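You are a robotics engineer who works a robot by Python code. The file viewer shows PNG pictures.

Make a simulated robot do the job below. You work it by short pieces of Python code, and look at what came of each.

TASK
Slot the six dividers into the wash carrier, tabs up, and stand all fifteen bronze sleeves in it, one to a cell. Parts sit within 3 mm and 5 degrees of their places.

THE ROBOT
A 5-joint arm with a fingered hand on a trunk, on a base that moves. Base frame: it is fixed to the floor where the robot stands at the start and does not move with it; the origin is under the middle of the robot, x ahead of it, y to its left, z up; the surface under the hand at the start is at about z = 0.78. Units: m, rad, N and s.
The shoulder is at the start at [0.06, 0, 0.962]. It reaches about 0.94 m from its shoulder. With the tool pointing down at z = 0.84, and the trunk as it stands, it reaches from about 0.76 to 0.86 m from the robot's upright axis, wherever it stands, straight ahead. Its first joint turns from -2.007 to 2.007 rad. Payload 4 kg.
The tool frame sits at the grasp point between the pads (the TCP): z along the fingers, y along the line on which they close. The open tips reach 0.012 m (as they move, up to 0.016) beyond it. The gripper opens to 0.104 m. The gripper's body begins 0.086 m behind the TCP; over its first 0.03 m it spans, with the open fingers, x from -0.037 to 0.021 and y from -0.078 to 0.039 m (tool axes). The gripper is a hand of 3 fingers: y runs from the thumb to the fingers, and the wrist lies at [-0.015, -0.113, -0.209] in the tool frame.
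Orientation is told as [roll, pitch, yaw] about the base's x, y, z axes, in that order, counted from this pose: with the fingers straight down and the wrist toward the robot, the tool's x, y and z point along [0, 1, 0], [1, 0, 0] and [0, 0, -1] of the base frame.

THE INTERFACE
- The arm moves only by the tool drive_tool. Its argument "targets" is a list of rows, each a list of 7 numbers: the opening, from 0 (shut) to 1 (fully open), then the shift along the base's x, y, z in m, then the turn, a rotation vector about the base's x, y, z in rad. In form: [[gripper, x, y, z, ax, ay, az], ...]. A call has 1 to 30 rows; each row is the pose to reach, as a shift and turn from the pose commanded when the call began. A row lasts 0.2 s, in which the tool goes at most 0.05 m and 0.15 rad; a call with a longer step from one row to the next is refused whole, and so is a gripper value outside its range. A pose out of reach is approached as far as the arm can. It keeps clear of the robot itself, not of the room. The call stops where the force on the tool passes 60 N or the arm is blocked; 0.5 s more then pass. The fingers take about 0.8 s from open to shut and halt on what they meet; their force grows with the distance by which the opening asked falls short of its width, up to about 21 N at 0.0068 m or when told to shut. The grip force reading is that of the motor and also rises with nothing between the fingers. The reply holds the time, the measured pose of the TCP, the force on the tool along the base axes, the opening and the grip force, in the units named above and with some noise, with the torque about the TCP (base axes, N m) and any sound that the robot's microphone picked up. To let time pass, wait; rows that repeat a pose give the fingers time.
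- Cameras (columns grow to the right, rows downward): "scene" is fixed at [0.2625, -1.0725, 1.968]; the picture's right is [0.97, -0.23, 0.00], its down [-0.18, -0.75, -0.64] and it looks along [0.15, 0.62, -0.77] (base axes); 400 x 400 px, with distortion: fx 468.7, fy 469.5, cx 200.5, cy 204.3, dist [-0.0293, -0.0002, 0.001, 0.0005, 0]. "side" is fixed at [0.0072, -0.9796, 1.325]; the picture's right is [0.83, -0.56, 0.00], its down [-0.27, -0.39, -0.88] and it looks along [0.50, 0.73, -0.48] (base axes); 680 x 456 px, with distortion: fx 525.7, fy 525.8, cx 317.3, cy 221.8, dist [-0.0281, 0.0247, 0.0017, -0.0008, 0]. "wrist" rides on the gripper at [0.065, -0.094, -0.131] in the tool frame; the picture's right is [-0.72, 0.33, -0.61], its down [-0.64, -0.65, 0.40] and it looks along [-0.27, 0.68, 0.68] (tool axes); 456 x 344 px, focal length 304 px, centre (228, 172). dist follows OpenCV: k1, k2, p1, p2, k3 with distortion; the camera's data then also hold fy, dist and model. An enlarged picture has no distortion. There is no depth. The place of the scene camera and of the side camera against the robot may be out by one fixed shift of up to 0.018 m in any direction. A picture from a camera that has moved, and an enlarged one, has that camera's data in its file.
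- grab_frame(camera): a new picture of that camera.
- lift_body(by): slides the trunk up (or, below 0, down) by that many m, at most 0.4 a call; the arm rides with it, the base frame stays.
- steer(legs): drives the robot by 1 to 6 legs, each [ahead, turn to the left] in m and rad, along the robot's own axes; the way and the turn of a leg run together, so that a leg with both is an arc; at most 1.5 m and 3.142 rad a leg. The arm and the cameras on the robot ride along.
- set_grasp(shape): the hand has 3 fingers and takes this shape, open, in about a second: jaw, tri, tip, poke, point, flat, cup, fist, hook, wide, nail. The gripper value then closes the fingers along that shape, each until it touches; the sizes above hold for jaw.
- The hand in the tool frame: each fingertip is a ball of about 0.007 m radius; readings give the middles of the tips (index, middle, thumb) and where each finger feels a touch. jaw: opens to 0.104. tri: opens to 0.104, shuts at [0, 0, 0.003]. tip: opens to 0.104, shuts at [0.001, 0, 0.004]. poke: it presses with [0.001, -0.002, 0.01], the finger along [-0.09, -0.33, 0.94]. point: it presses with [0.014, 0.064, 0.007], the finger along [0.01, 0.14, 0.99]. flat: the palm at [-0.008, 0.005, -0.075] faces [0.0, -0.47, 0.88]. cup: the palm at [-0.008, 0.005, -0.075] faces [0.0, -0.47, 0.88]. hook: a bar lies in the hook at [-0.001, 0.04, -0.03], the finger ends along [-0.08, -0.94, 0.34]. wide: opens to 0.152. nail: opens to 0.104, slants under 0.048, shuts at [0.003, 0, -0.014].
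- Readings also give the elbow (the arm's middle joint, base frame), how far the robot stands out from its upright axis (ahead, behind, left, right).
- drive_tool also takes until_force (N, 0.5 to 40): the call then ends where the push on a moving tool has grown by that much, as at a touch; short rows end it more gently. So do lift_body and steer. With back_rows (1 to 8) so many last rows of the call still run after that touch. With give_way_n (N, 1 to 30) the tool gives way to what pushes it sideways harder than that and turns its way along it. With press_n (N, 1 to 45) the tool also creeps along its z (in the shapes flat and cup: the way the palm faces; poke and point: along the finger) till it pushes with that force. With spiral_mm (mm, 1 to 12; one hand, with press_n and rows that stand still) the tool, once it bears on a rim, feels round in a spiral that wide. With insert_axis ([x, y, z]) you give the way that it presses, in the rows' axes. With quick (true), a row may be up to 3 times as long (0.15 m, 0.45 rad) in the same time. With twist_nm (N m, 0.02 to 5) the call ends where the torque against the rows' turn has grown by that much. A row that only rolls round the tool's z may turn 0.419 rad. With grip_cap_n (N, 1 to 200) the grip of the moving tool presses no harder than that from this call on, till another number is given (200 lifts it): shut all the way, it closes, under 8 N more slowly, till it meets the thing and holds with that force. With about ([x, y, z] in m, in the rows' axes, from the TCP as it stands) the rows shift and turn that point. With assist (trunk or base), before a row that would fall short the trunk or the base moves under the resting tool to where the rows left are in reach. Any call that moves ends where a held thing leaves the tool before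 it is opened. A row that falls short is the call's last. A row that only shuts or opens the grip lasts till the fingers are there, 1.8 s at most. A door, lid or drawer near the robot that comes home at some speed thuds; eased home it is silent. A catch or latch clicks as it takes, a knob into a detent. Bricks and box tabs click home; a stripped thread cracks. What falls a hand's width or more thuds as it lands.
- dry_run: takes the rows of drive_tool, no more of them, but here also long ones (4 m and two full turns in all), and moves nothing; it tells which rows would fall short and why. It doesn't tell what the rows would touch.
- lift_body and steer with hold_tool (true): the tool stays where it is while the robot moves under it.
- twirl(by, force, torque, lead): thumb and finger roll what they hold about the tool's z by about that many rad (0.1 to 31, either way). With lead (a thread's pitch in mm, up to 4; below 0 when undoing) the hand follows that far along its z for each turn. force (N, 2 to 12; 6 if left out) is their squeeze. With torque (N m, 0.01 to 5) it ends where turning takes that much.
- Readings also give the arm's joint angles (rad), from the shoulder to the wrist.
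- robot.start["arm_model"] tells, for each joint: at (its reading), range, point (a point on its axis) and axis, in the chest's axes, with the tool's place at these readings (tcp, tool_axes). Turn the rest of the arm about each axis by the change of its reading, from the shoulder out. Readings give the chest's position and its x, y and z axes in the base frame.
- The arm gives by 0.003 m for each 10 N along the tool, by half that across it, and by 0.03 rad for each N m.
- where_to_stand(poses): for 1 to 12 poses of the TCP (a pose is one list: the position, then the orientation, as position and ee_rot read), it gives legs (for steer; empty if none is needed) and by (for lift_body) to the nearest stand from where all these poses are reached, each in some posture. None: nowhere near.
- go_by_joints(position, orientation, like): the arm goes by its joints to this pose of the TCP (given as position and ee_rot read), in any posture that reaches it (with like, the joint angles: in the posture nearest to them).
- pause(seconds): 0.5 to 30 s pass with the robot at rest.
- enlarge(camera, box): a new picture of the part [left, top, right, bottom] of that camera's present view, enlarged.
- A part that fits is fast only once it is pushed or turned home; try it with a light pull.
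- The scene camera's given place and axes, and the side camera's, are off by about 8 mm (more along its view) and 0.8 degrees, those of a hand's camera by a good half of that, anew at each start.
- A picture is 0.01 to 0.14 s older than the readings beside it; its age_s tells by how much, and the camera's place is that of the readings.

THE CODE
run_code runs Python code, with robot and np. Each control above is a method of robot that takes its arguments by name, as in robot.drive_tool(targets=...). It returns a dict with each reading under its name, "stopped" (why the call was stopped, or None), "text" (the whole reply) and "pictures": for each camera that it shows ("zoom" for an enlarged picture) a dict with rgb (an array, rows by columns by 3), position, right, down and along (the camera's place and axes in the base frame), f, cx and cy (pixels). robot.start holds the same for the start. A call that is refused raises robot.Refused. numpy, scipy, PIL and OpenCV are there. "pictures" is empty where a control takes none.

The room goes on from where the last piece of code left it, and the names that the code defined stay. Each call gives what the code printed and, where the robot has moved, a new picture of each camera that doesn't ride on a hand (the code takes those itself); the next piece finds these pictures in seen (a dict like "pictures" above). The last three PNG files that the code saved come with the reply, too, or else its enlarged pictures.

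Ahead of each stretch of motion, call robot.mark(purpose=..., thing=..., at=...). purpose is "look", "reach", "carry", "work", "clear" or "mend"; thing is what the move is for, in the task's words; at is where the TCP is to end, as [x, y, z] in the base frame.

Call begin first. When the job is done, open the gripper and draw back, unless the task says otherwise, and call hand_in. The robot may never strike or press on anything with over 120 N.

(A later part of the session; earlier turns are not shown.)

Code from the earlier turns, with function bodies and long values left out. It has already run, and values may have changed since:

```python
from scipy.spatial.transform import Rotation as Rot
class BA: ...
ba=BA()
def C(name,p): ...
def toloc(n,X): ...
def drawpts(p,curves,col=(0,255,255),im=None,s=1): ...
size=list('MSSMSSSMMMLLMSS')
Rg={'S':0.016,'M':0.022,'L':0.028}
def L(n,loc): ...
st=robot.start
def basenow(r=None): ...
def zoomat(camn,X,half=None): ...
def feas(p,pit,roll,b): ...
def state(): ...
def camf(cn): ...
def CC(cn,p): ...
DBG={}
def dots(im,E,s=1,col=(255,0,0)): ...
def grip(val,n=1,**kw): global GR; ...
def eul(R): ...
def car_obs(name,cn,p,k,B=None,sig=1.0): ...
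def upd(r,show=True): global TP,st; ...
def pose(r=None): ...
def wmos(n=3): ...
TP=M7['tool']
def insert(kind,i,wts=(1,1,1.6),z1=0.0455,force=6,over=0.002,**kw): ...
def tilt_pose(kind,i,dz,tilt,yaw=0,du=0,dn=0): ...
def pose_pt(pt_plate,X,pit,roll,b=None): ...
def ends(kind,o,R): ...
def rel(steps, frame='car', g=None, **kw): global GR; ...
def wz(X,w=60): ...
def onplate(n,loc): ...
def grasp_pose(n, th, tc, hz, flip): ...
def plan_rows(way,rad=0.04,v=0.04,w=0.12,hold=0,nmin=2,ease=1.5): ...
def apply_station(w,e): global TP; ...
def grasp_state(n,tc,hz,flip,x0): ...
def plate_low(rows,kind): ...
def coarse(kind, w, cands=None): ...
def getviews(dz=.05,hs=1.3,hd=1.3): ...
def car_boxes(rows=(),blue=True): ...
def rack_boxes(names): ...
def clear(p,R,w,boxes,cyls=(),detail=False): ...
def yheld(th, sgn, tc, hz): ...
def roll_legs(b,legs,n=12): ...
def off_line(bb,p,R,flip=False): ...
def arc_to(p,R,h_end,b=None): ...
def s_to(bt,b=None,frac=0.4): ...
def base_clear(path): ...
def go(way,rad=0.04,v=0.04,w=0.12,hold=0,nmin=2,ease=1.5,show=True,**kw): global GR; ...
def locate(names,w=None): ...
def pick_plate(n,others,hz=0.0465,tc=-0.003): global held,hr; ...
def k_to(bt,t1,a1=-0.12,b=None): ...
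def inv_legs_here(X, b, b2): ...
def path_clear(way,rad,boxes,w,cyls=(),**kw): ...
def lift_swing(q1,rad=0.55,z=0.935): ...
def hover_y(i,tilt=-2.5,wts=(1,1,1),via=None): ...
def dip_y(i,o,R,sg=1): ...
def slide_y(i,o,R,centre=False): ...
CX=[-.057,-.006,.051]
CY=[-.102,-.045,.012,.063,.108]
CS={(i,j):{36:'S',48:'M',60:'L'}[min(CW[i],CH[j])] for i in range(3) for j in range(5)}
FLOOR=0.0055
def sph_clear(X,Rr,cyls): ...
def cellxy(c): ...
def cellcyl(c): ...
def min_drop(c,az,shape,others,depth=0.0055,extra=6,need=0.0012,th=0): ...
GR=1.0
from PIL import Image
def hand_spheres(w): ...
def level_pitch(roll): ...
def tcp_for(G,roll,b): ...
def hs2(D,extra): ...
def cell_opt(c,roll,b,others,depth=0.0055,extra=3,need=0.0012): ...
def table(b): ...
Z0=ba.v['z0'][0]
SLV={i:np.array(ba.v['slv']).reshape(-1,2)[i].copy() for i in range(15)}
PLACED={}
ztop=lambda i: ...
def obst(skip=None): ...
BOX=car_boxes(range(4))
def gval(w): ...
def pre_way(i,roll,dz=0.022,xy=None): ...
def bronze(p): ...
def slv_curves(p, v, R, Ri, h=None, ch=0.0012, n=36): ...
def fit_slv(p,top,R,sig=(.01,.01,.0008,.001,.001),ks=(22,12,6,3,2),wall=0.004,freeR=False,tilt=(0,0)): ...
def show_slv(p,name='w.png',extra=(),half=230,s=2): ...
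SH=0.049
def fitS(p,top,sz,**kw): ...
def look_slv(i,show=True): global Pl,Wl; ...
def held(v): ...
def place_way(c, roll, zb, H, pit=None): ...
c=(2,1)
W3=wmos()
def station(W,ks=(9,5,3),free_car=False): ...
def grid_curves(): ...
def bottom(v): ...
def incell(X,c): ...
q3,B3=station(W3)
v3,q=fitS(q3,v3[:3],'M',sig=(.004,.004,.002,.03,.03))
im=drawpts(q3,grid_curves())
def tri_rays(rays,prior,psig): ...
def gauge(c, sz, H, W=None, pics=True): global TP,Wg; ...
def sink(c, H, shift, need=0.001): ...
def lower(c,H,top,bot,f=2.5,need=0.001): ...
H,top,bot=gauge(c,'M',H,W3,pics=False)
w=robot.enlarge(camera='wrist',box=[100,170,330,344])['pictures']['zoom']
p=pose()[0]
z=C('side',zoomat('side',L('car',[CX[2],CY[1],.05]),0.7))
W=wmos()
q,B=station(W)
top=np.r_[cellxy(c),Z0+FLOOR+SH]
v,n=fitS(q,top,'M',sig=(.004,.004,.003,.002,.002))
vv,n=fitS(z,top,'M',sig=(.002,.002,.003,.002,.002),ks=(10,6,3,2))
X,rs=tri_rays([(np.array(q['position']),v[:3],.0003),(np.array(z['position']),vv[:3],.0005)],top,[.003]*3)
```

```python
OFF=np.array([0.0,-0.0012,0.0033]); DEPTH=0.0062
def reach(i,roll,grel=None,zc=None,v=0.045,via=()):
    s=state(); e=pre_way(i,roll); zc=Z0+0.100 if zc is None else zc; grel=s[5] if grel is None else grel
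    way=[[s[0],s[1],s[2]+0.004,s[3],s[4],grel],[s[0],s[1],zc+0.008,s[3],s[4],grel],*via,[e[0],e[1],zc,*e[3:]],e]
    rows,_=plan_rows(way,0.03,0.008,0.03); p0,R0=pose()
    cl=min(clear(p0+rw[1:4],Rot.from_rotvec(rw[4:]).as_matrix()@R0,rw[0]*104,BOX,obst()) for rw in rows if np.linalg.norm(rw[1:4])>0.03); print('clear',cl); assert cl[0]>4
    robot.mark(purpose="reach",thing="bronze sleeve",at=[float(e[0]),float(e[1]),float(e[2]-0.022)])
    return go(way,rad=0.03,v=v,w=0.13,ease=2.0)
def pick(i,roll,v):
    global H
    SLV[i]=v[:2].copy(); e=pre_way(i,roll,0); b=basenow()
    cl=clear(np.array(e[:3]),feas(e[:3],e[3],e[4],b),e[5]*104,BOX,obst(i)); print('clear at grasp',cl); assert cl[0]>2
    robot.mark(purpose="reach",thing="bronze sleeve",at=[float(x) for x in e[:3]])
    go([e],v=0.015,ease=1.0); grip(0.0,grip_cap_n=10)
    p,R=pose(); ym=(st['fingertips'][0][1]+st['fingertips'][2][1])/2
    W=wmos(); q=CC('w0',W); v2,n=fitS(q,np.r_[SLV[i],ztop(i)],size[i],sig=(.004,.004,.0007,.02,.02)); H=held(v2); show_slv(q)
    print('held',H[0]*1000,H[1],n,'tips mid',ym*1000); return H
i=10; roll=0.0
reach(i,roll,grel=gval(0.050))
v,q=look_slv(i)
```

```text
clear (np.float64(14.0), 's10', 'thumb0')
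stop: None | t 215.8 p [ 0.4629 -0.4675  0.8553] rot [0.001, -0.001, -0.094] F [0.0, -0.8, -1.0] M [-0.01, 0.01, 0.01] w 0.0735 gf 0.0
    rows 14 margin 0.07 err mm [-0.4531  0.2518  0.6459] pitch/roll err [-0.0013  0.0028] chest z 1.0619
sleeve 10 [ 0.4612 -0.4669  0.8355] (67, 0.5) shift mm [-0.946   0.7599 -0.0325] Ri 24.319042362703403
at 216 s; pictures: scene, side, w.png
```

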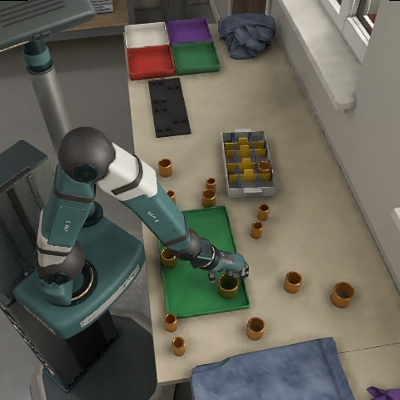

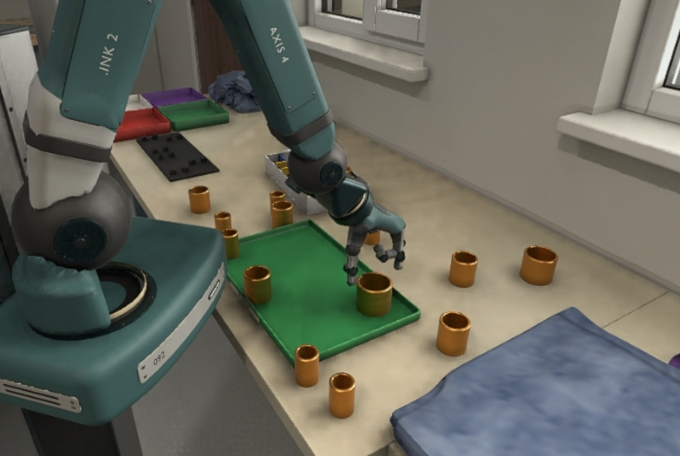

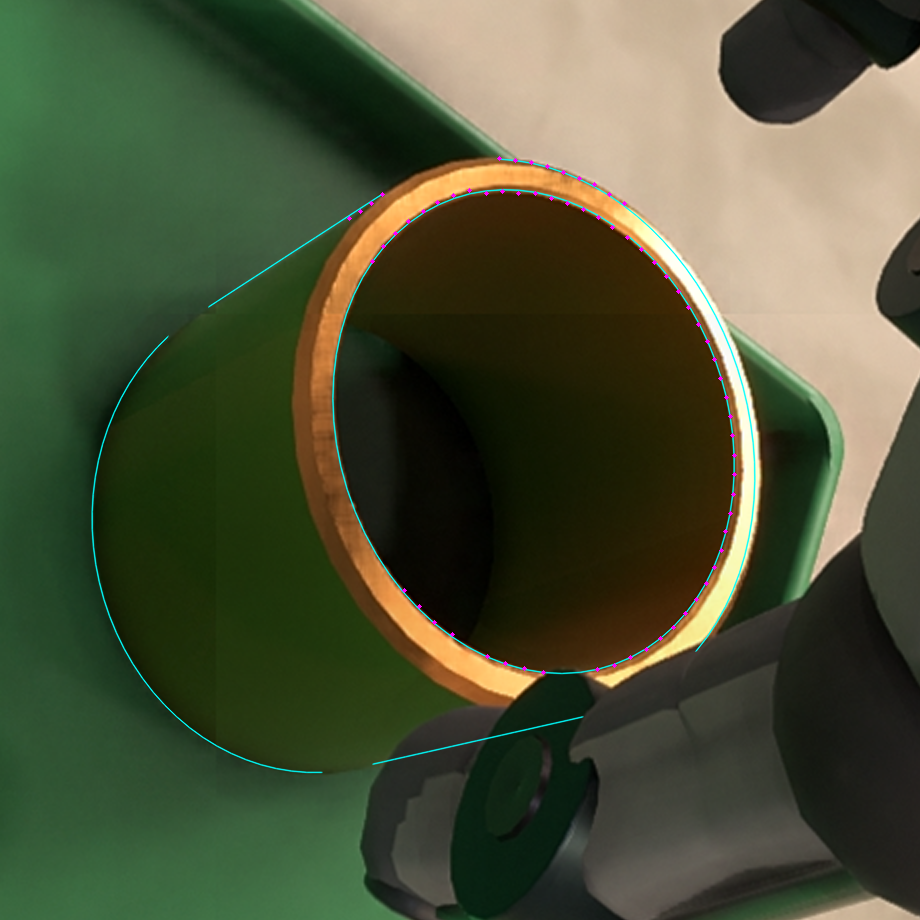

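```python
for j in(9,12,11,6,5,14,13,0):
    top=np.r_[SLV[j],ztop(j)]; rays=[]; out=[]
    for cn in('side','scene'):
        z=C(cn,zoomat(cn,top-[0,0,.025],1.0)); vv,n=fit_slv(z,top,Rg[size[j]],sig=(.003,.003,.0005,.0005,.0005),ks=(10,6,3,2),freeR=True,wall=0.0036); out.append((np.round(vv[5:]*1000,2),n))
        rays.append((np.array(z['position']),vv[:3],.0003))
    X,rs=tri_rays(rays,top,[.01]*3); print(j,size[j],out,'top',(X-top)*1000,rs)
top=np.r_[SLV[10],ztop(10)]
print(fit_slv(Pl,top,0.0282,sig=(.01,.01,.0001,.001,.001),freeR=True,wall=.0038))
```

```text
9 M [(array([22.25, 18.2 , 49.91]), (177, 0.26)), (array([22.34, 18.36, 49.4 ]), (168, 0.25))] top [-0.0131 -0.0191  0.0182] [0.03, 0.03]
12 M [(array([22.3 , 18.7 , 50.27]), (180, 0.29)), (array([22.37, 18.42, 49.33]), (160, 0.26))] top [-0.0642 -0.1841  0.6627] [0.06, 0.06]
11 L [(array([28.23, 24.18, 49.83]), (180, 0.28)), (array([28.3 , 24.63, 49.44]), (161, 0.32))] top [-0.2577  0.0464  0.224 ] [0.11, 0.11]
6 S [(array([16.28, 12.4 , 49.52]), (46, 0.24)), (array([16.31, 12.33, 49.66]), (177, 0.25))] top [ 0.2562  0.3684 -0.6773] [0.05, 0.05]
numpy/_core/fromnumeric.py:3860: RuntimeWarning: Mean of empty slice.
  return _methods._mean(a, axis=axis, dtype=dtype,
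numpy/_core/_methods.py:144: RuntimeWarning: invalid value encountered in scalar divide
  ret = ret.dtype.type(ret / rcount)
5 S [(array([16. , 12.4, 49. ]), (0, nan)), (array([16.29, 12.3 , 49.62]), (176, 0.25))] top [-0.0529 -0.1374  0.0464] [0.05, 0.05]
14 S [(array([16.39, 12.39, 49.82]), (167, 0.29)), (array([16.32, 12.44, 49.09]), (163, 0.25))] top [0.0926 0.0205 0.0256] [0.02, 0.02]
13 S [(array([16.26, 12.36, 49.85]), (176, 0.27)), (array([16.24, 12.48, 49.5 ]), (177, 0.27))] top [-0.0269 -0.1943  0.0614] [0.09, 0.09]
0 M [(array([22.15, 18.06, 49.95]), (175, 0.27)), (array([22.23, 18.26, 49.68]), (178, 0.24))] top [ 0.1731  0.5265 -0.3341] [0.03, 0.03]
(array([ 0.4611, -0.4671,  0.8355, -0.    ,  0.    ,  0.0262,  0.0241,  0.049 ]), (82, 0.27))
at 216 s; pictures: 970_zoom.png, 971_zoom.png, 972_zoom.png
```

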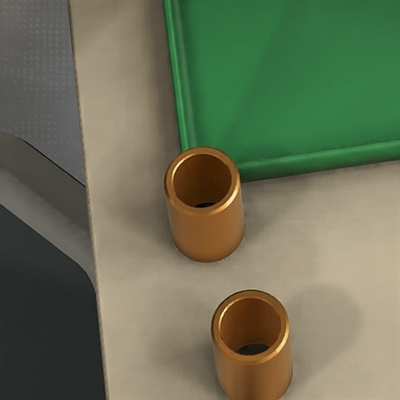

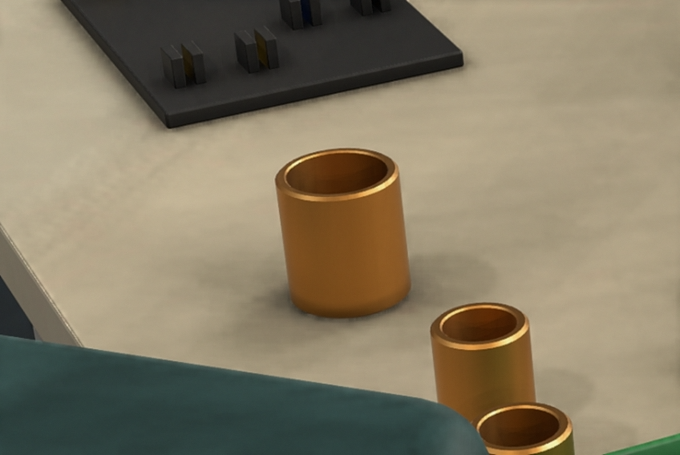

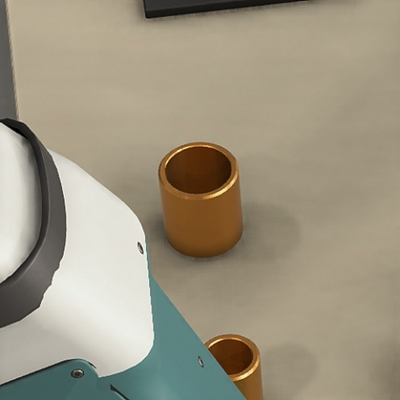

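```python
OFF=np.array([0.0006,-0.002,0.0033]); DEPTH=0.0068; RAY=np.array([-0.38,0.535,0.755])
def pick(i,roll,v):
    SLV[i]=v[:2].copy(); e=pre_way(i,roll,0); b=basenow()
    cl=clear(np.array(e[:3]),feas(e[:3],e[3],e[4],b),e[5]*104,BOX,obst(i)); print('clear at grasp',cl); assert cl[0]>2
    robot.mark(purpose="reach",thing="bronze sleeve",at=[float(x) for x in e[:3]])
    go([e],v=0.015,ease=1.0); grip(0.0,grip_cap_n=10)
    p,R=pose(); ym=(st['fingertips'][0][1]+st['fingertips'][2][1])/2
    W=wmos(); q=CC('w0',W); v2,n=fitS(q,np.r_[SLV[i],ztop(i)],size[i],sig=(.004,.004,.0004,.004,.004)); H=held(v2); show_slv(q)
    H=(H[0]+0.0018*RAY,H[1]); print('held',H[0]*1000,H[1],n,'tips mid',ym*1000)
    assert st['touch'][0] is not None and st['touch'][2] is not None and abs(st['grip_width']-(2*Rg[size[i]]-0.006))<0.003
    return H
def carry(i,c,roll,H,zb=None,via=(),v=0.035):
    tabs=c[0]==1 or c[1]==2; zb=(0.071 if tabs else 0.055) if zb is None else zb
    e=place_way(c,roll,zb,H); s=state(); zc=Z0+0.080+SH-0.002
    way=[[s[0],s[1],zc,s[3],s[4],0],*via,[e[0],e[1],max(zc,e[2]+0.008),*e[3:]],e]
    # lowest gap of the held sleeve over anything it passes
    rows,_=plan_rows(way,0.03,0.005,0.03); p0,R0=pose(); gap=9; Rs=Rg[size[i]]
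    for rw in rows:
        X=p0+rw[1:4]+Rot.from_rotvec(rw[4:]).as_matrix()@R0@(H[0]-H[1]*SH); t=np.linspace(0,6.28,24)
        ring=np.vstack([X+np.c_[k*Rs*np.cos(t),k*Rs*np.sin(t),0*t] for k in(1,.6)])
        gap=min(gap,sph_clear(ring,np.zeros(len(ring)),[o[1:] for o in obst(i)]))
    print('sleeve gap mm',gap*1000); assert gap>0.004
    robot.mark(purpose="carry",thing="bronze sleeve",at=[float(e[0]),float(e[1]),float(e[2]-zb+0.009)])
    r=go(way,rad=0.03,v=v,ease=2.0); print(st['fingertips']); return r
H=pick(i,roll,v)
c=(1,2); carry(i,c,roll,H)
H,top,bot=gauge(c,size[i],H)
p,R=pose(); print('az',np.degrees(np.arctan2(R[1,1],R[0,1])-ba.v['car'][2]))
sh=np.r_[cellxy(c)-(0.7*bot+0.3*top)[:2],0]; print(sink(c,H,sh))
```

```text
clear at grasp (np.float64(96.3), 's12', 'middle1')
stop: None | t 217.0 p [ 0.4632 -0.468   0.8318] rot [0.001, -0.001, -0.093] F [0.4, 0.5, 0.5] M [0.0, 0.04, -0.03] w 0.0735 gf 0.0
    rows 3 margin 0.07 err mm [ 0.1135 -0.3336 -0.229 ] pitch/roll err [-0.0025  0.0005] chest z 1.0619
stop: None | t 218.7 p [ 0.4634 -0.468   0.8317] rot [0.001, -0.001, -0.094] F [0.9, 0.4, 0.2] M [0.01, 0.05, -0.01] w 0.0504 gf 10.4
    {'mean force': [0.19, -0.01, -0.12], 'touch': [[0.0001, 0.0263, 0.0039], None, [-0.0008, -0.0311, 0.0028]]}
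    tips [[0.0002, 0.0301, 0.0041], [-0.0086, -0.0031, -0.0525], [-0.0002, -0.0359, 0.0024]]
held [ 0.8951 -1.8105 -2.4637] [ 0.0006  0.0028 -1.    ] (46, 0.43) tips mid -2.9000000000000017
sleeve gap mm 8.21196864190645
stop: None | t 223.2 p [ 0.6477 -0.0016  0.8984] rot [-0.003, 0.0, 0.626] F [-0.5, 0.8, -2.9] M [-0.02, -0.03, -0.02] w 0.0499 gf 9.6
    {'touch': [[0.0008, 0.0258, 0.0043], None, [-0.0016, -0.0312, 0.0026]]}
    rows 19 margin 0.07 err mm [ 0.8981  0.5292 -0.8658] pitch/roll err [-0.0005 -0.0032] chest z 1.0619
[[0.0002, 0.0301, 0.0041], [-0.0092, -0.0027, -0.0587], [-0.0015, -0.0359, 0.0027]]
station mm/mrad [ 0.2047  0.2341 -0.3574 -0.1458 -0.1459  0.3889] sd [0.299  0.3069 0.3164 0.9454 0.9081 0.812 ] n 162 rms 0.20
fits [(97, 0.27), (108, 0.78), (109, 0.46)] ray misses [0.07, 0.18, 0.42] | wrist-only top [ -0.0544   0.021  119.3367]
top [  0.2234   0.0655 119.0839] bottom [ 1.2677 -0.9087 70.1047] in tool [ 0.7701 -3.1086 -2.7587] tilt deg [-1.3223 -1.0203] tips mid y -2.9000000000000017
az 45.277782952629614
(np.float64(0.06450000000000004), np.float64(0.00010471028664028881))
at 223 s; pictures: scene, side, w.png, scene.png, side.png
```

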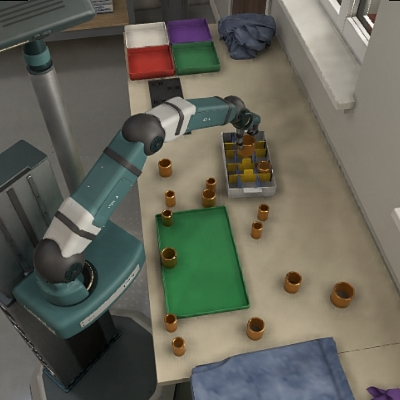

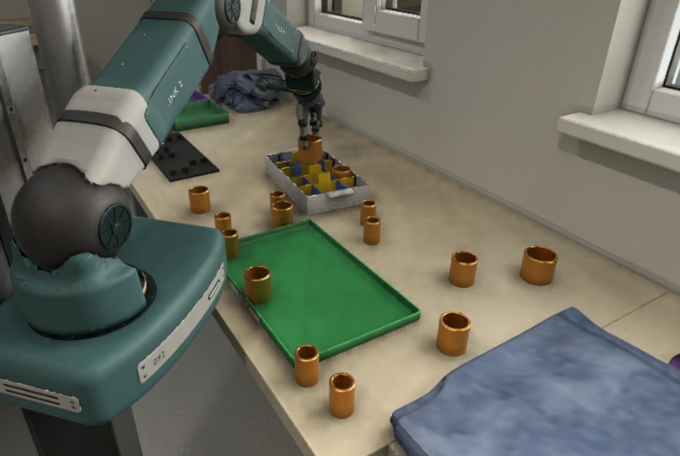

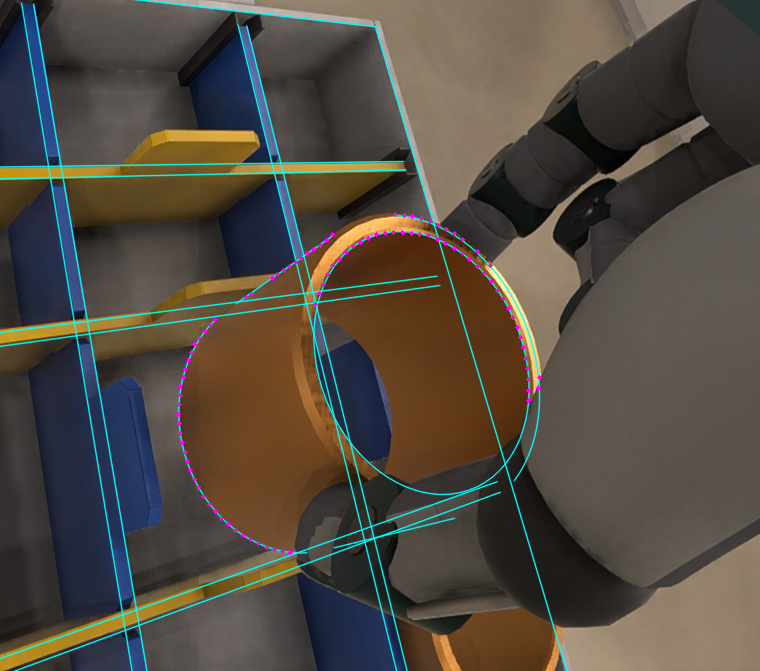

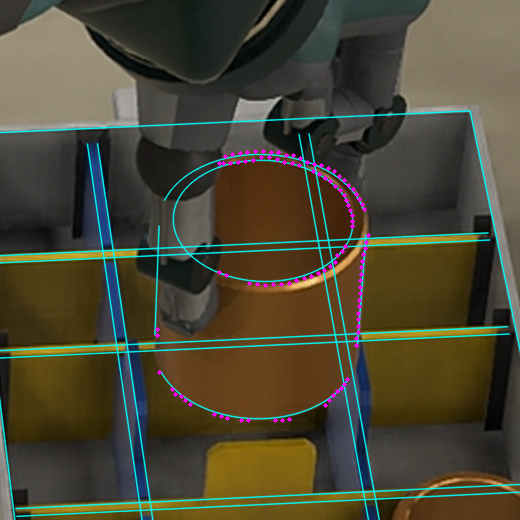

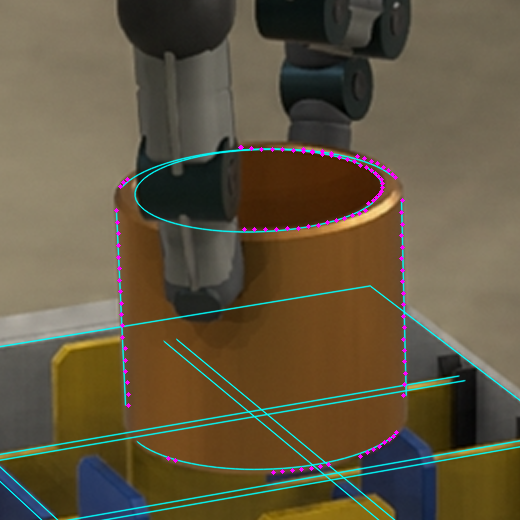

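```python
r=lower(c,H,top,bot,f=3.5)
def peek(c):
    z=zoomat('side',L('car',[CX[c[0]],CY[c[1]],.05]),0.7); Image.fromarray(z['rgb']).save('side.png')
    w=robot.enlarge(camera='wrist',box=[100,170,330,344])['pictures']['zoom']; Image.fromarray(w['rgb']).resize((760,573)).save('w.png')
peek(c)
```

```text
shift [-0.8418  0.7631  0.    ] down 64.50000000000004 left 0.10471028664028881
stop: None | t 226.1 p [ 0.6471 -0.0012  0.8343] rot [-0.002, 0.0, 0.626] F [-0.2, -0.5, -2.4] M [0.0, -0.02, 0.01] w 0.0498 gf 10.1
    {'touch': [[0.0002, 0.0262, 0.0037], None, [-0.0013, -0.0311, 0.0033]]}
went down 63.77061367057557 [[0.0002, 0.0301, 0.0041], [-0.0092, -0.0027, -0.0587], [-0.0015, -0.0359, 0.0027]]
at 226 s; pictures: scene, side, side.png, w.png
```

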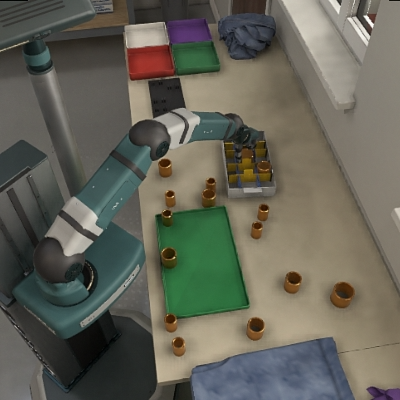

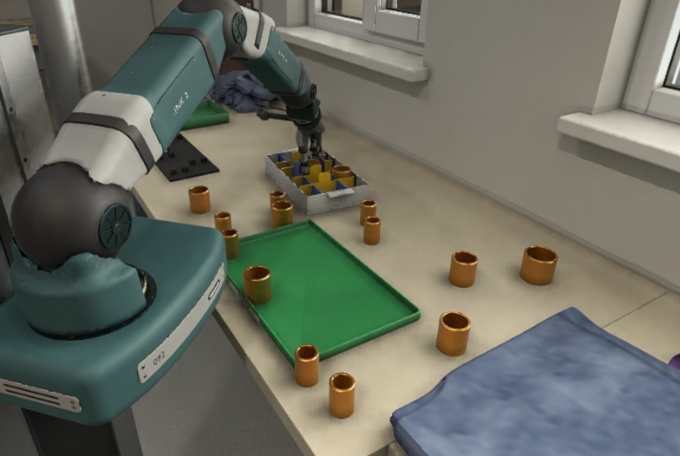

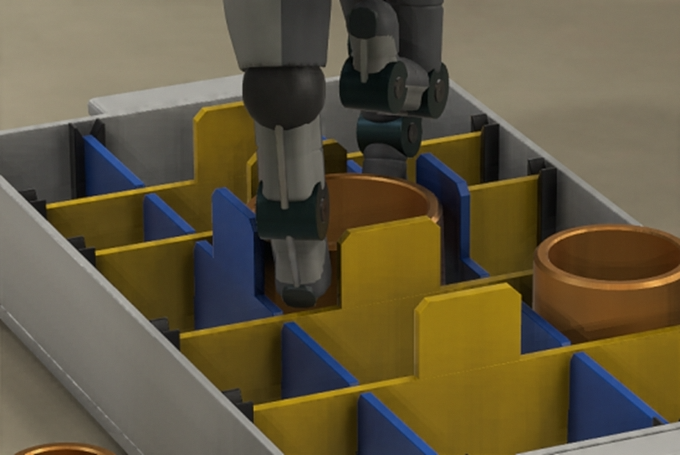

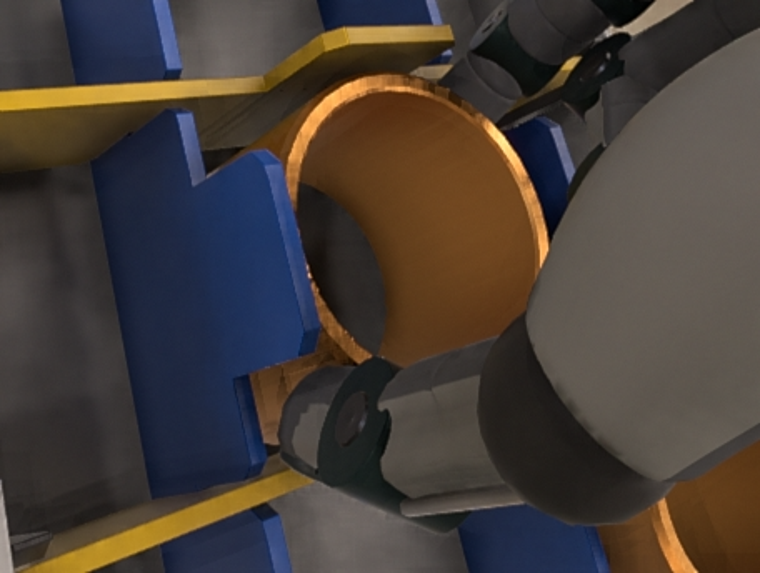

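```python
def release(i,c,extra=0.003):
    global GR
    p,R=pose(); ym=(st['fingertips'][0][1]+st['fingertips'][2][1])/2; sh=R[:,1]*(ym+0.0015); g=gval(2*Rg[size[i]]+extra)
    robot.mark(purpose="clear",thing="bronze sleeve",at=[float(p[0]),float(p[1]),float(p[2]+0.05)])
    r=upd(robot.drive_tool(targets=[[g,*map(float,sh*k+[0,0,0.0001*(j+1)]),0,0,0] for j,k in enumerate((0,.5,1))])); GR=g; PLACED[c]=i; print('   tips',st['fingertips']); return r
release(i,c)
assert abs(st['wrist_force'][2])<3 and st['grip_force']<2
i=11; roll=0.2; c=(1,0)
reach(i,roll)
v,q=look_slv(i)
```

```text
stop: None | t 227.5 p [ 0.6455 -0.0016  0.8344] rot [-0.004, -0.001, 0.627] F [0.7, 0.7, 1.1] M [-0.01, 0.02, -0.02] w 0.06 gf 0.1
    {'touch': [None, None, [0.0013, -0.0446, 0.0113]]}
   tips [[-0.0006, 0.0338, 0.0038], [-0.0092, -0.0027, -0.0587], [-0.001, -0.0399, 0.0034]]
clear (np.float64(13.0), 's11', 'thumb0')
stop: None | t 231.4 p [ 0.7668 -0.5637  0.8499] rot [0.121, 0.002, -0.357] F [-0.6, -0.3, -0.2] M [0.0, 0.01, -0.05] w 0.0728 gf 0.1
    rows 17 margin 0.45 err mm [ 0.9137 -0.2016  0.7317] pitch/roll err [0.0032 0.0006] chest z 1.0615
sleeve 11 [ 0.7635 -0.5615  0.8311] (123, 0.31) shift mm [-0.841   0.2976  0.3854] Ri 24.586651084099906
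at 231 s; pictures: scene, side, w.png
```

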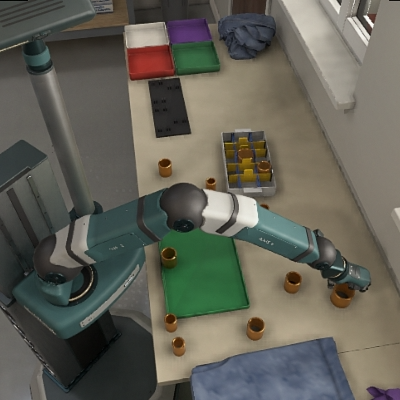

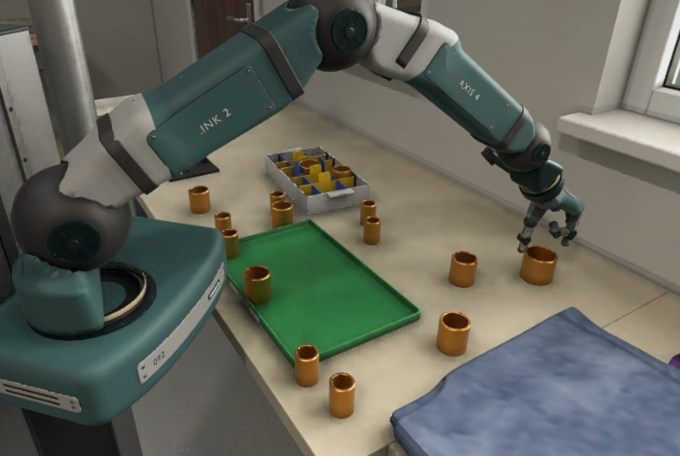

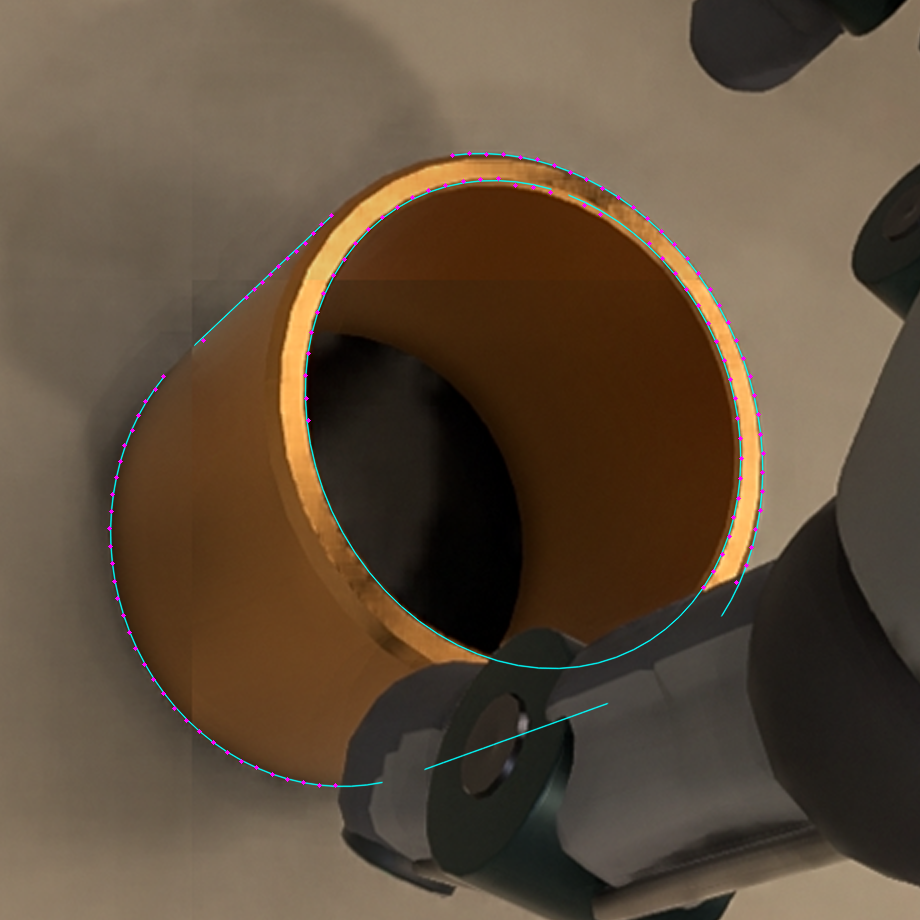

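```python
_hs=hand_spheres
def hand_spheres(w):
    Cc,Rr,Lb=_hs(w); t=Cc[Lb.index('thumb0')]
    return np.vstack([Cc,t+[0.002,-0.0025,0.004],t+[-0.002,-0.0025,0.004]]),np.r_[Rr,0.0045,0.0045],Lb+['thumb0']*2
def release(i,c,extra=0.003):
    global GR
    p,R=pose(); g=gval(2*Rg[size[i]]+extra)
    robot.mark(purpose="clear",thing="bronze sleeve",at=[float(p[0]),float(p[1]),float(p[2]+0.05)])
    r=upd(robot.drive_tool(targets=[[g,0,0,z,0,0,0] for z in(0.0001,0.0003,0.0008)])); GR=g; PLACED[c]=i; print('   tips',st['fingertips']); return r
def sink(c,H,shift,need=0.001):
    # how far the tool may go down: to the floor, or till the fingers are 1 mm off the carrier and its sleeves
    p,R=pose(); D=Rg[CS[c]]*2000; a=[hand_spheres(w) for w in(D-6,D+3)]; X=np.vstack([s[0] for s in a]); Rr=np.concatenate([s[1] for s in a]); kp=X[:,2]>-0.06
    X=X+[0,(st['fingertips'][0][1]+st['fingertips'][2][1])/2+0.0008,0]
    X=X[kp]@R.T+p+shift; Rr=Rr[kp]; cy=[cellcyl(o) for o in PLACED if o!=c]; full=(p+R@(H[0]-H[1]*SH))[2]-Z0-FLOOR
    for d in np.arange(0.02,full+0.0006,0.00025):
        if sph_clear(X-[0,0,d],Rr,cy)<need: break
    return d,full-d
def report(c,H,top,bot):
    p,R=pose(); sh=np.r_[cellxy(c)-(0.7*bot+0.3*top)[:2],0]; d,dr=sink(c,H,sh)
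    print('az %.1f'%np.degrees(np.arctan2(R[1,1],R[0,1])-ba.v['car'][2]),'shift',sh*1000,'down %.1f left %.1f'%(d*1000,dr*1000))
DEPTH=0.0063
H=pick(i,roll,v)
carry(i,c,roll,H)
H,top,bot=gauge(c,size[i],H); report(c,H,top,bot)
```

```text
clear at grasp (np.float64(66.7), 's9', 'thumb0')
stop: None | t 232.3 p [ 0.7634 -0.5633  0.8269] rot [0.121, 0.002, -0.357] F [0.7, 0.6, 0.3] M [-0.04, -0.02, 0.02] w 0.0728 gf 0.1
    rows 3 margin 1.24 err mm [-1.5526 -0.1503 -0.6953] pitch/roll err [ 0.0033 -0.    ] chest z 1.0615
stop: None | t 234.2 p [ 0.7636 -0.5633  0.827 ] rot [0.121, 0.002, -0.357] F [1.0, -0.7, 0.0] M [0.0, 0.02, 0.03] w 0.0497 gf 9.7
    {'mean force': [0.45, -0.29, 0.11], 'touch': [[0.0003, 0.0264, 0.0038], None, [-0.0001, -0.029, 0.0034]]}
    tips [[0.0001, 0.0322, 0.0046], [-0.0094, -0.0031, -0.0542], [0.0004, -0.0334, 0.0024]]
held [ 1.7951 -1.1499 -2.3986] [ 0.1202 -0.002  -0.9927] (112, 0.36) tips mid -0.5999999999999999
sleeve gap mm 8.276192884379567
stop: None | t 238.2 p [ 0.6284 -0.1175  0.8989] rot [0.119, -0.005, 0.329] F [-0.8, 1.5, -1.4] M [-0.01, 0.0, 0.01] w 0.0498 gf 9.8
    {'touch': [[0.0006, 0.0272, 0.0032], None, [-0.0006, -0.0287, 0.0035]]}
    rows 18 margin 0.59 err mm [ 0.691  -1.3192 -0.2816] pitch/roll err [-0.0032 -0.0015] chest z 1.0615
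[[0.0005, 0.031, 0.0041], [-0.0095, -0.0015, -0.0588], [0.0004, -0.0334, 0.0024]]
station mm/mrad [ 0.6263 -0.6614  1.3397 -0.1043  0.0153 -0.0124] sd [0.324  0.2745 0.2611 0.8996 0.9431 0.8649] n 179 rms 0.20
fits [(93, 0.36), (86, 0.75), (109, 0.9)] ray misses [0.08, 0.24] | wrist-only top [  0.2162  -2.1749 121.4626]
top [  1.2179  -2.1891 120.0872] bottom [ 2.2762 -2.7956 71.1024] in tool [ 1.5271 -1.6072 -1.4619] tilt deg [-0.9006 -1.1062] tips mid y -1.1999999999999997
az 28.2 shift [-1.5088  2.8968  0.    ] down 63.3 left 2.4
at 238 s; pictures: scene, side, w.png, scene.png, side.png
```

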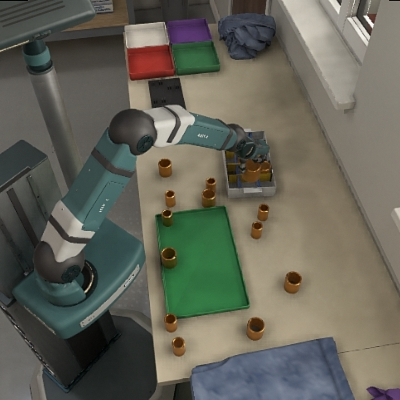

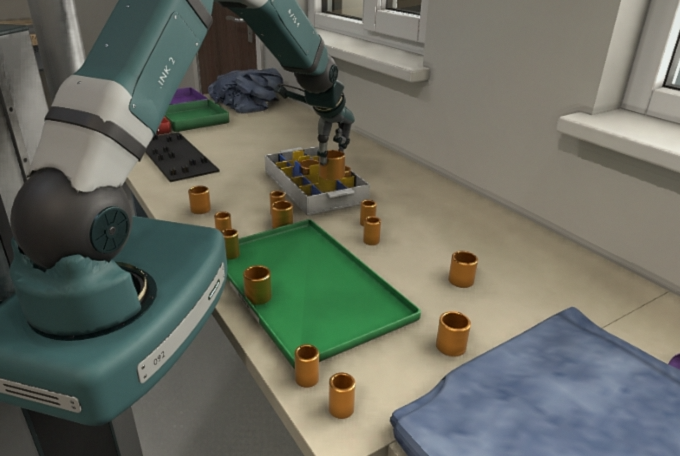

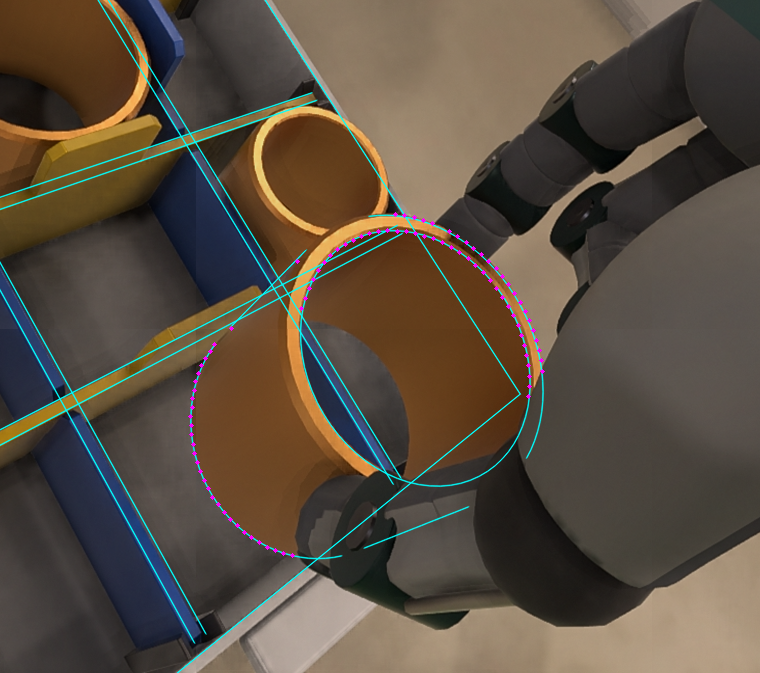

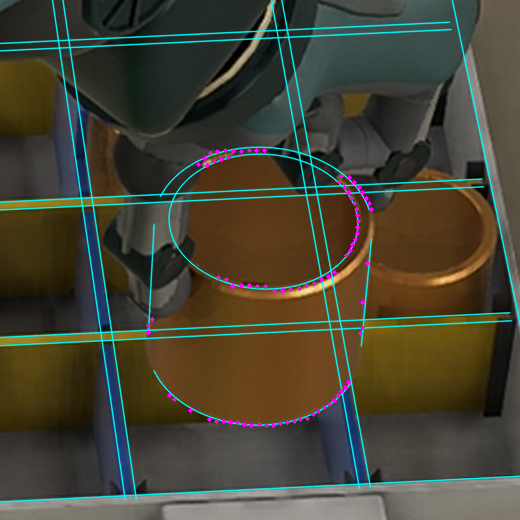

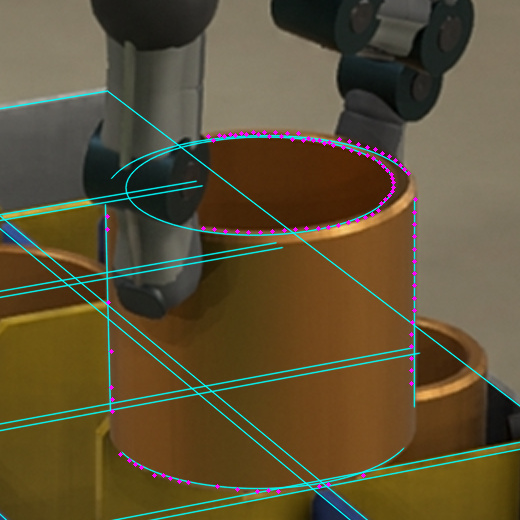

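```python
def lower(c,H,top,bot,f=3.5,need=0.001):
    sh=np.r_[cellxy(c)-(0.7*bot+0.3*top)[:2],0]; d,drop=sink(c,H,sh,need); print('shift',sh*1000,'down %.1f left %.1f'%(d*1000,drop*1000))
    n=int(np.ceil(d/0.005)); rows=[[0.0,*map(float,sh*min((k+1)/1.6,1)-[0,0,d*(k+1)/n]),0,0,0] for k in range(n)]
    z=pose(st)[0][2]; r=upd(robot.drive_tool(targets=rows,until_force=f)); went=z-pose(st)[0][2]; print('went down %.1f'%(went*1000),st['fingertips'])
    return r['stopped'] is None and abs(went-d)<0.003 and drop<0.009 and np.abs(r['wrist_force']).max()<5
ok=lower(c,H,top,bot); peek(c); print(ok)
if ok:
    release(i,c); assert np.abs(st['wrist_force']).max()<3.5 and st['grip_force']<2
    i=3; roll=0.25; c=(1,1)
    reach(i,roll); v,q=look_slv(i)
```

```text
shift [-1.5088  2.8968  0.    ] down 63.3 left 2.4
stop: None | t 241.3 p [ 0.6257 -0.1134  0.8356] rot [0.124, -0.002, 0.331] F [0.0, 0.2, -3.0] M [-0.03, 0.0, 0.01] w 0.0498 gf 10.1
    {'touch': [[-0.0001, 0.0271, 0.0045], None, [0.0004, -0.0291, 0.0035]]}
went down 62.5 [[0.0005, 0.031, 0.0041], [-0.0095, -0.0015, -0.0588], [-0.0003, -0.0343, 0.0024]]
True
stop: None | t 242.8 p [ 0.6269 -0.1135  0.8364] rot [0.124, -0.004, 0.331] F [-0.3, 0.5, 0.6] M [0.03, -0.02, 0.04] w 0.0599 gf 0.0
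   tips [[-0.0002, 0.0362, 0.0045], [-0.0097, -0.0041, -0.0482], [-0.0008, -0.0376, 0.0034]]
clear (np.float64(13.3), 's3', 'thumb0')
stop: None | t 244.7 p [ 0.4838 -0.1449  0.8495] rot [0.151, -0.001, 0.374] F [0.1, -0.3, 0.8] M [-0.03, -0.01, 0.0] w 0.0599 gf 0.0
    rows 7 margin 0.43 err mm [-1.5674 -1.3858 -0.1025] pitch/roll err [-0.0007 -0.0042] chest z 1.0615
sleeve 3 [ 0.4803 -0.1431  0.8311] (149, 0.57) shift mm [-2.7254  0.1277  0.3972] Ri 18.3538273984554
at 245 s; pictures: scene, side, side.png, w.png
```

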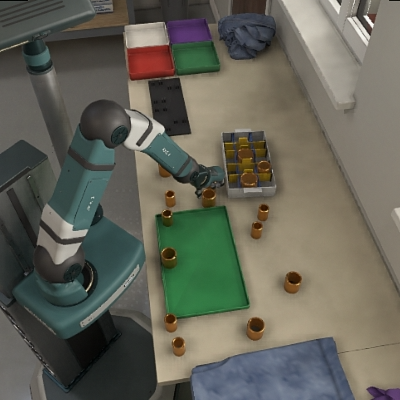

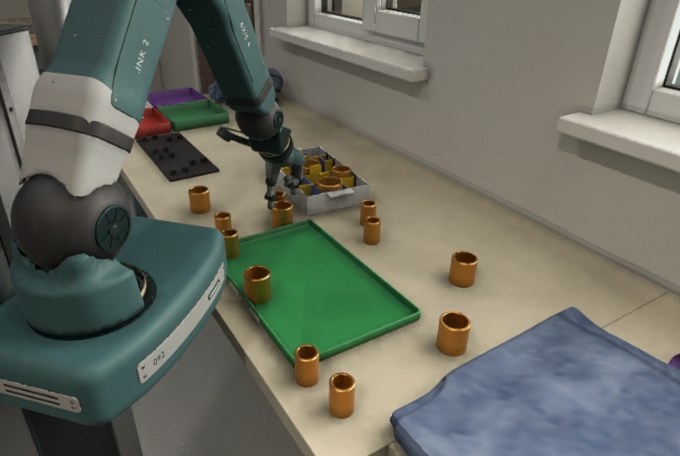

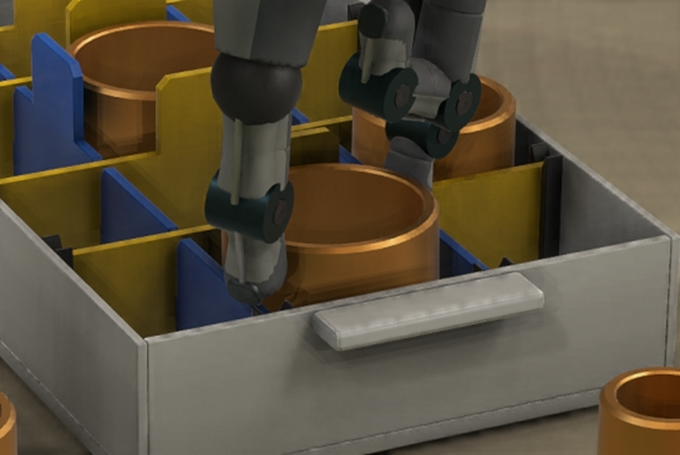

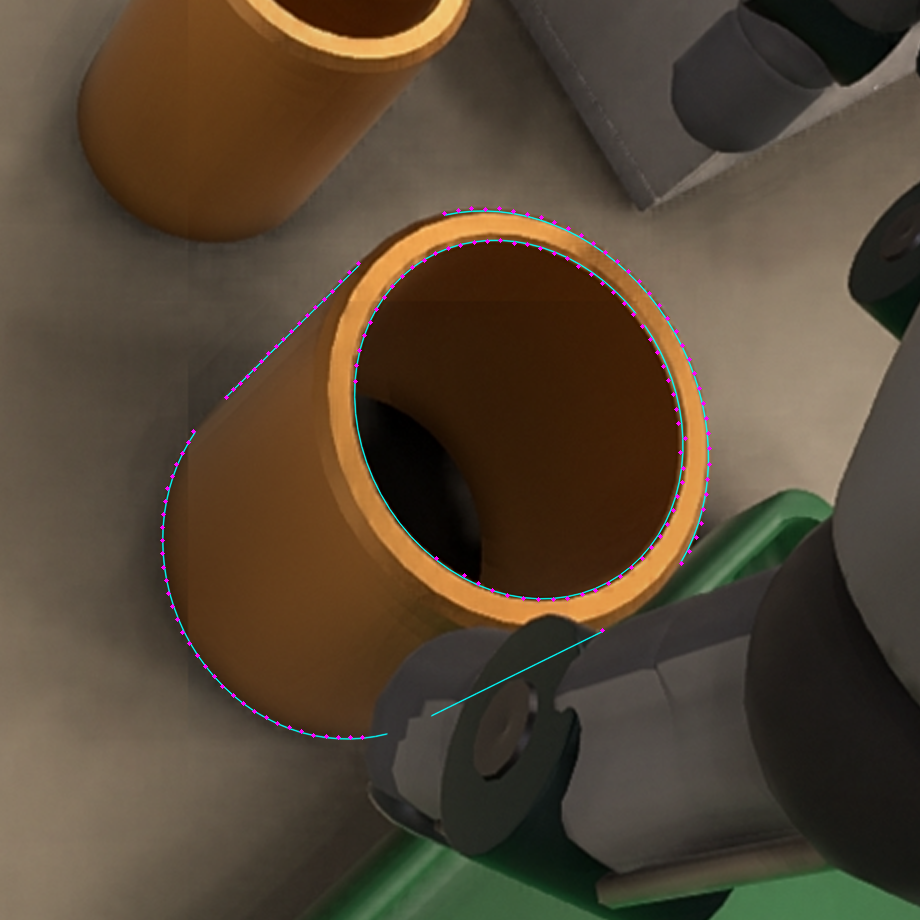

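```python
OFF=np.array([0.0001,-0.0018,0.0033])
_reach=reach
def reach(i,roll,**kw): return _reach(i,roll,**{'zc':Z0+0.108,**kw})
H=pick(i,roll,v)
carry(i,c,roll,H,v=0.03)
H,top,bot=gauge(c,size[i],H); report(c,H,top,bot)
```

```text
clear at grasp (np.float64(16.2), 's1', 'index0')
stop: None | t 245.7 p [ 0.4839 -0.1417  0.8279] rot [0.152, -0.001, 0.376] F [0.7, -0.5, 1.6] M [-0.01, 0.02, -0.03] w 0.0599 gf 0.1
    rows 3 margin 0.43 err mm [1.7177 1.3559 0.1688] pitch/roll err [-0.0002  0.0001] chest z 1.0615
stop: None | t 247.4 p [ 0.4838 -0.1419  0.8276] rot [0.152, 0.001, 0.376] F [0.6, -0.8, 0.4] M [0.0, 0.01, -0.01] w 0.0391 gf 9.8
    {'mean force': [0.38, -0.04, 0.06], 'touch': [[0.001, 0.0205, 0.0043], None, [0.0001, -0.0224, 0.0041]]}
    tips [[0.0015, 0.026, 0.004], [-0.0097, -0.0026, -0.0527], [-0.0004, -0.029, 0.0034]]
held [ 0.1847 -1.4644 -1.7374] [ 0.1509 -0.001  -0.9886] (139, 0.29) tips mid -1.5000000000000013
sleeve gap mm 8.240533812114641
stop: None | t 250.1 p [ 0.636  -0.0578  0.9006] rot [0.153, 0.001, 0.357] F [0.9, 0.1, -2.2] M [-0.02, -0.02, 0.0] w 0.0369 gf 10.1
    {'touch': [[-0.0001, 0.0211, 0.0038], None, [-0.0005, -0.0235, 0.0028]]}
    rows 11 margin 0.43 err mm [-0.8127  0.5177  0.6386] pitch/roll err [0.0014 0.002 ] chest z 1.0615
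[[0.0, 0.0249, 0.004], [-0.0089, -0.0016, -0.0594], [-0.0004, -0.029, 0.0034]]
station mm/mrad [ 0.1528 -0.0546  0.0214 -0.0925  0.1015 -0.0308] sd [0.2808 0.3176 0.1979 0.914  0.9142 0.8254] n 202 rms 0.16
fits [(122, 0.41), (118, 0.95), (104, 0.71)] ray misses [0.13, 0.47] | wrist-only top [ -2.6602  -0.4205 122.1539]
top [ -1.1775  -0.388  120.0454] bottom [-1.1151  0.1869 71.0488] in tool [-0.2616 -2.1574 -1.1906] tilt deg [ 0.6514 -0.1811] tips mid y -2.0500000000000016
az 29.7 shift [ 1.1165 -0.1981  0.    ] down 65.5 left 0.0
at 250 s; pictures: scene, side, w.png, scene.png, side.png
```

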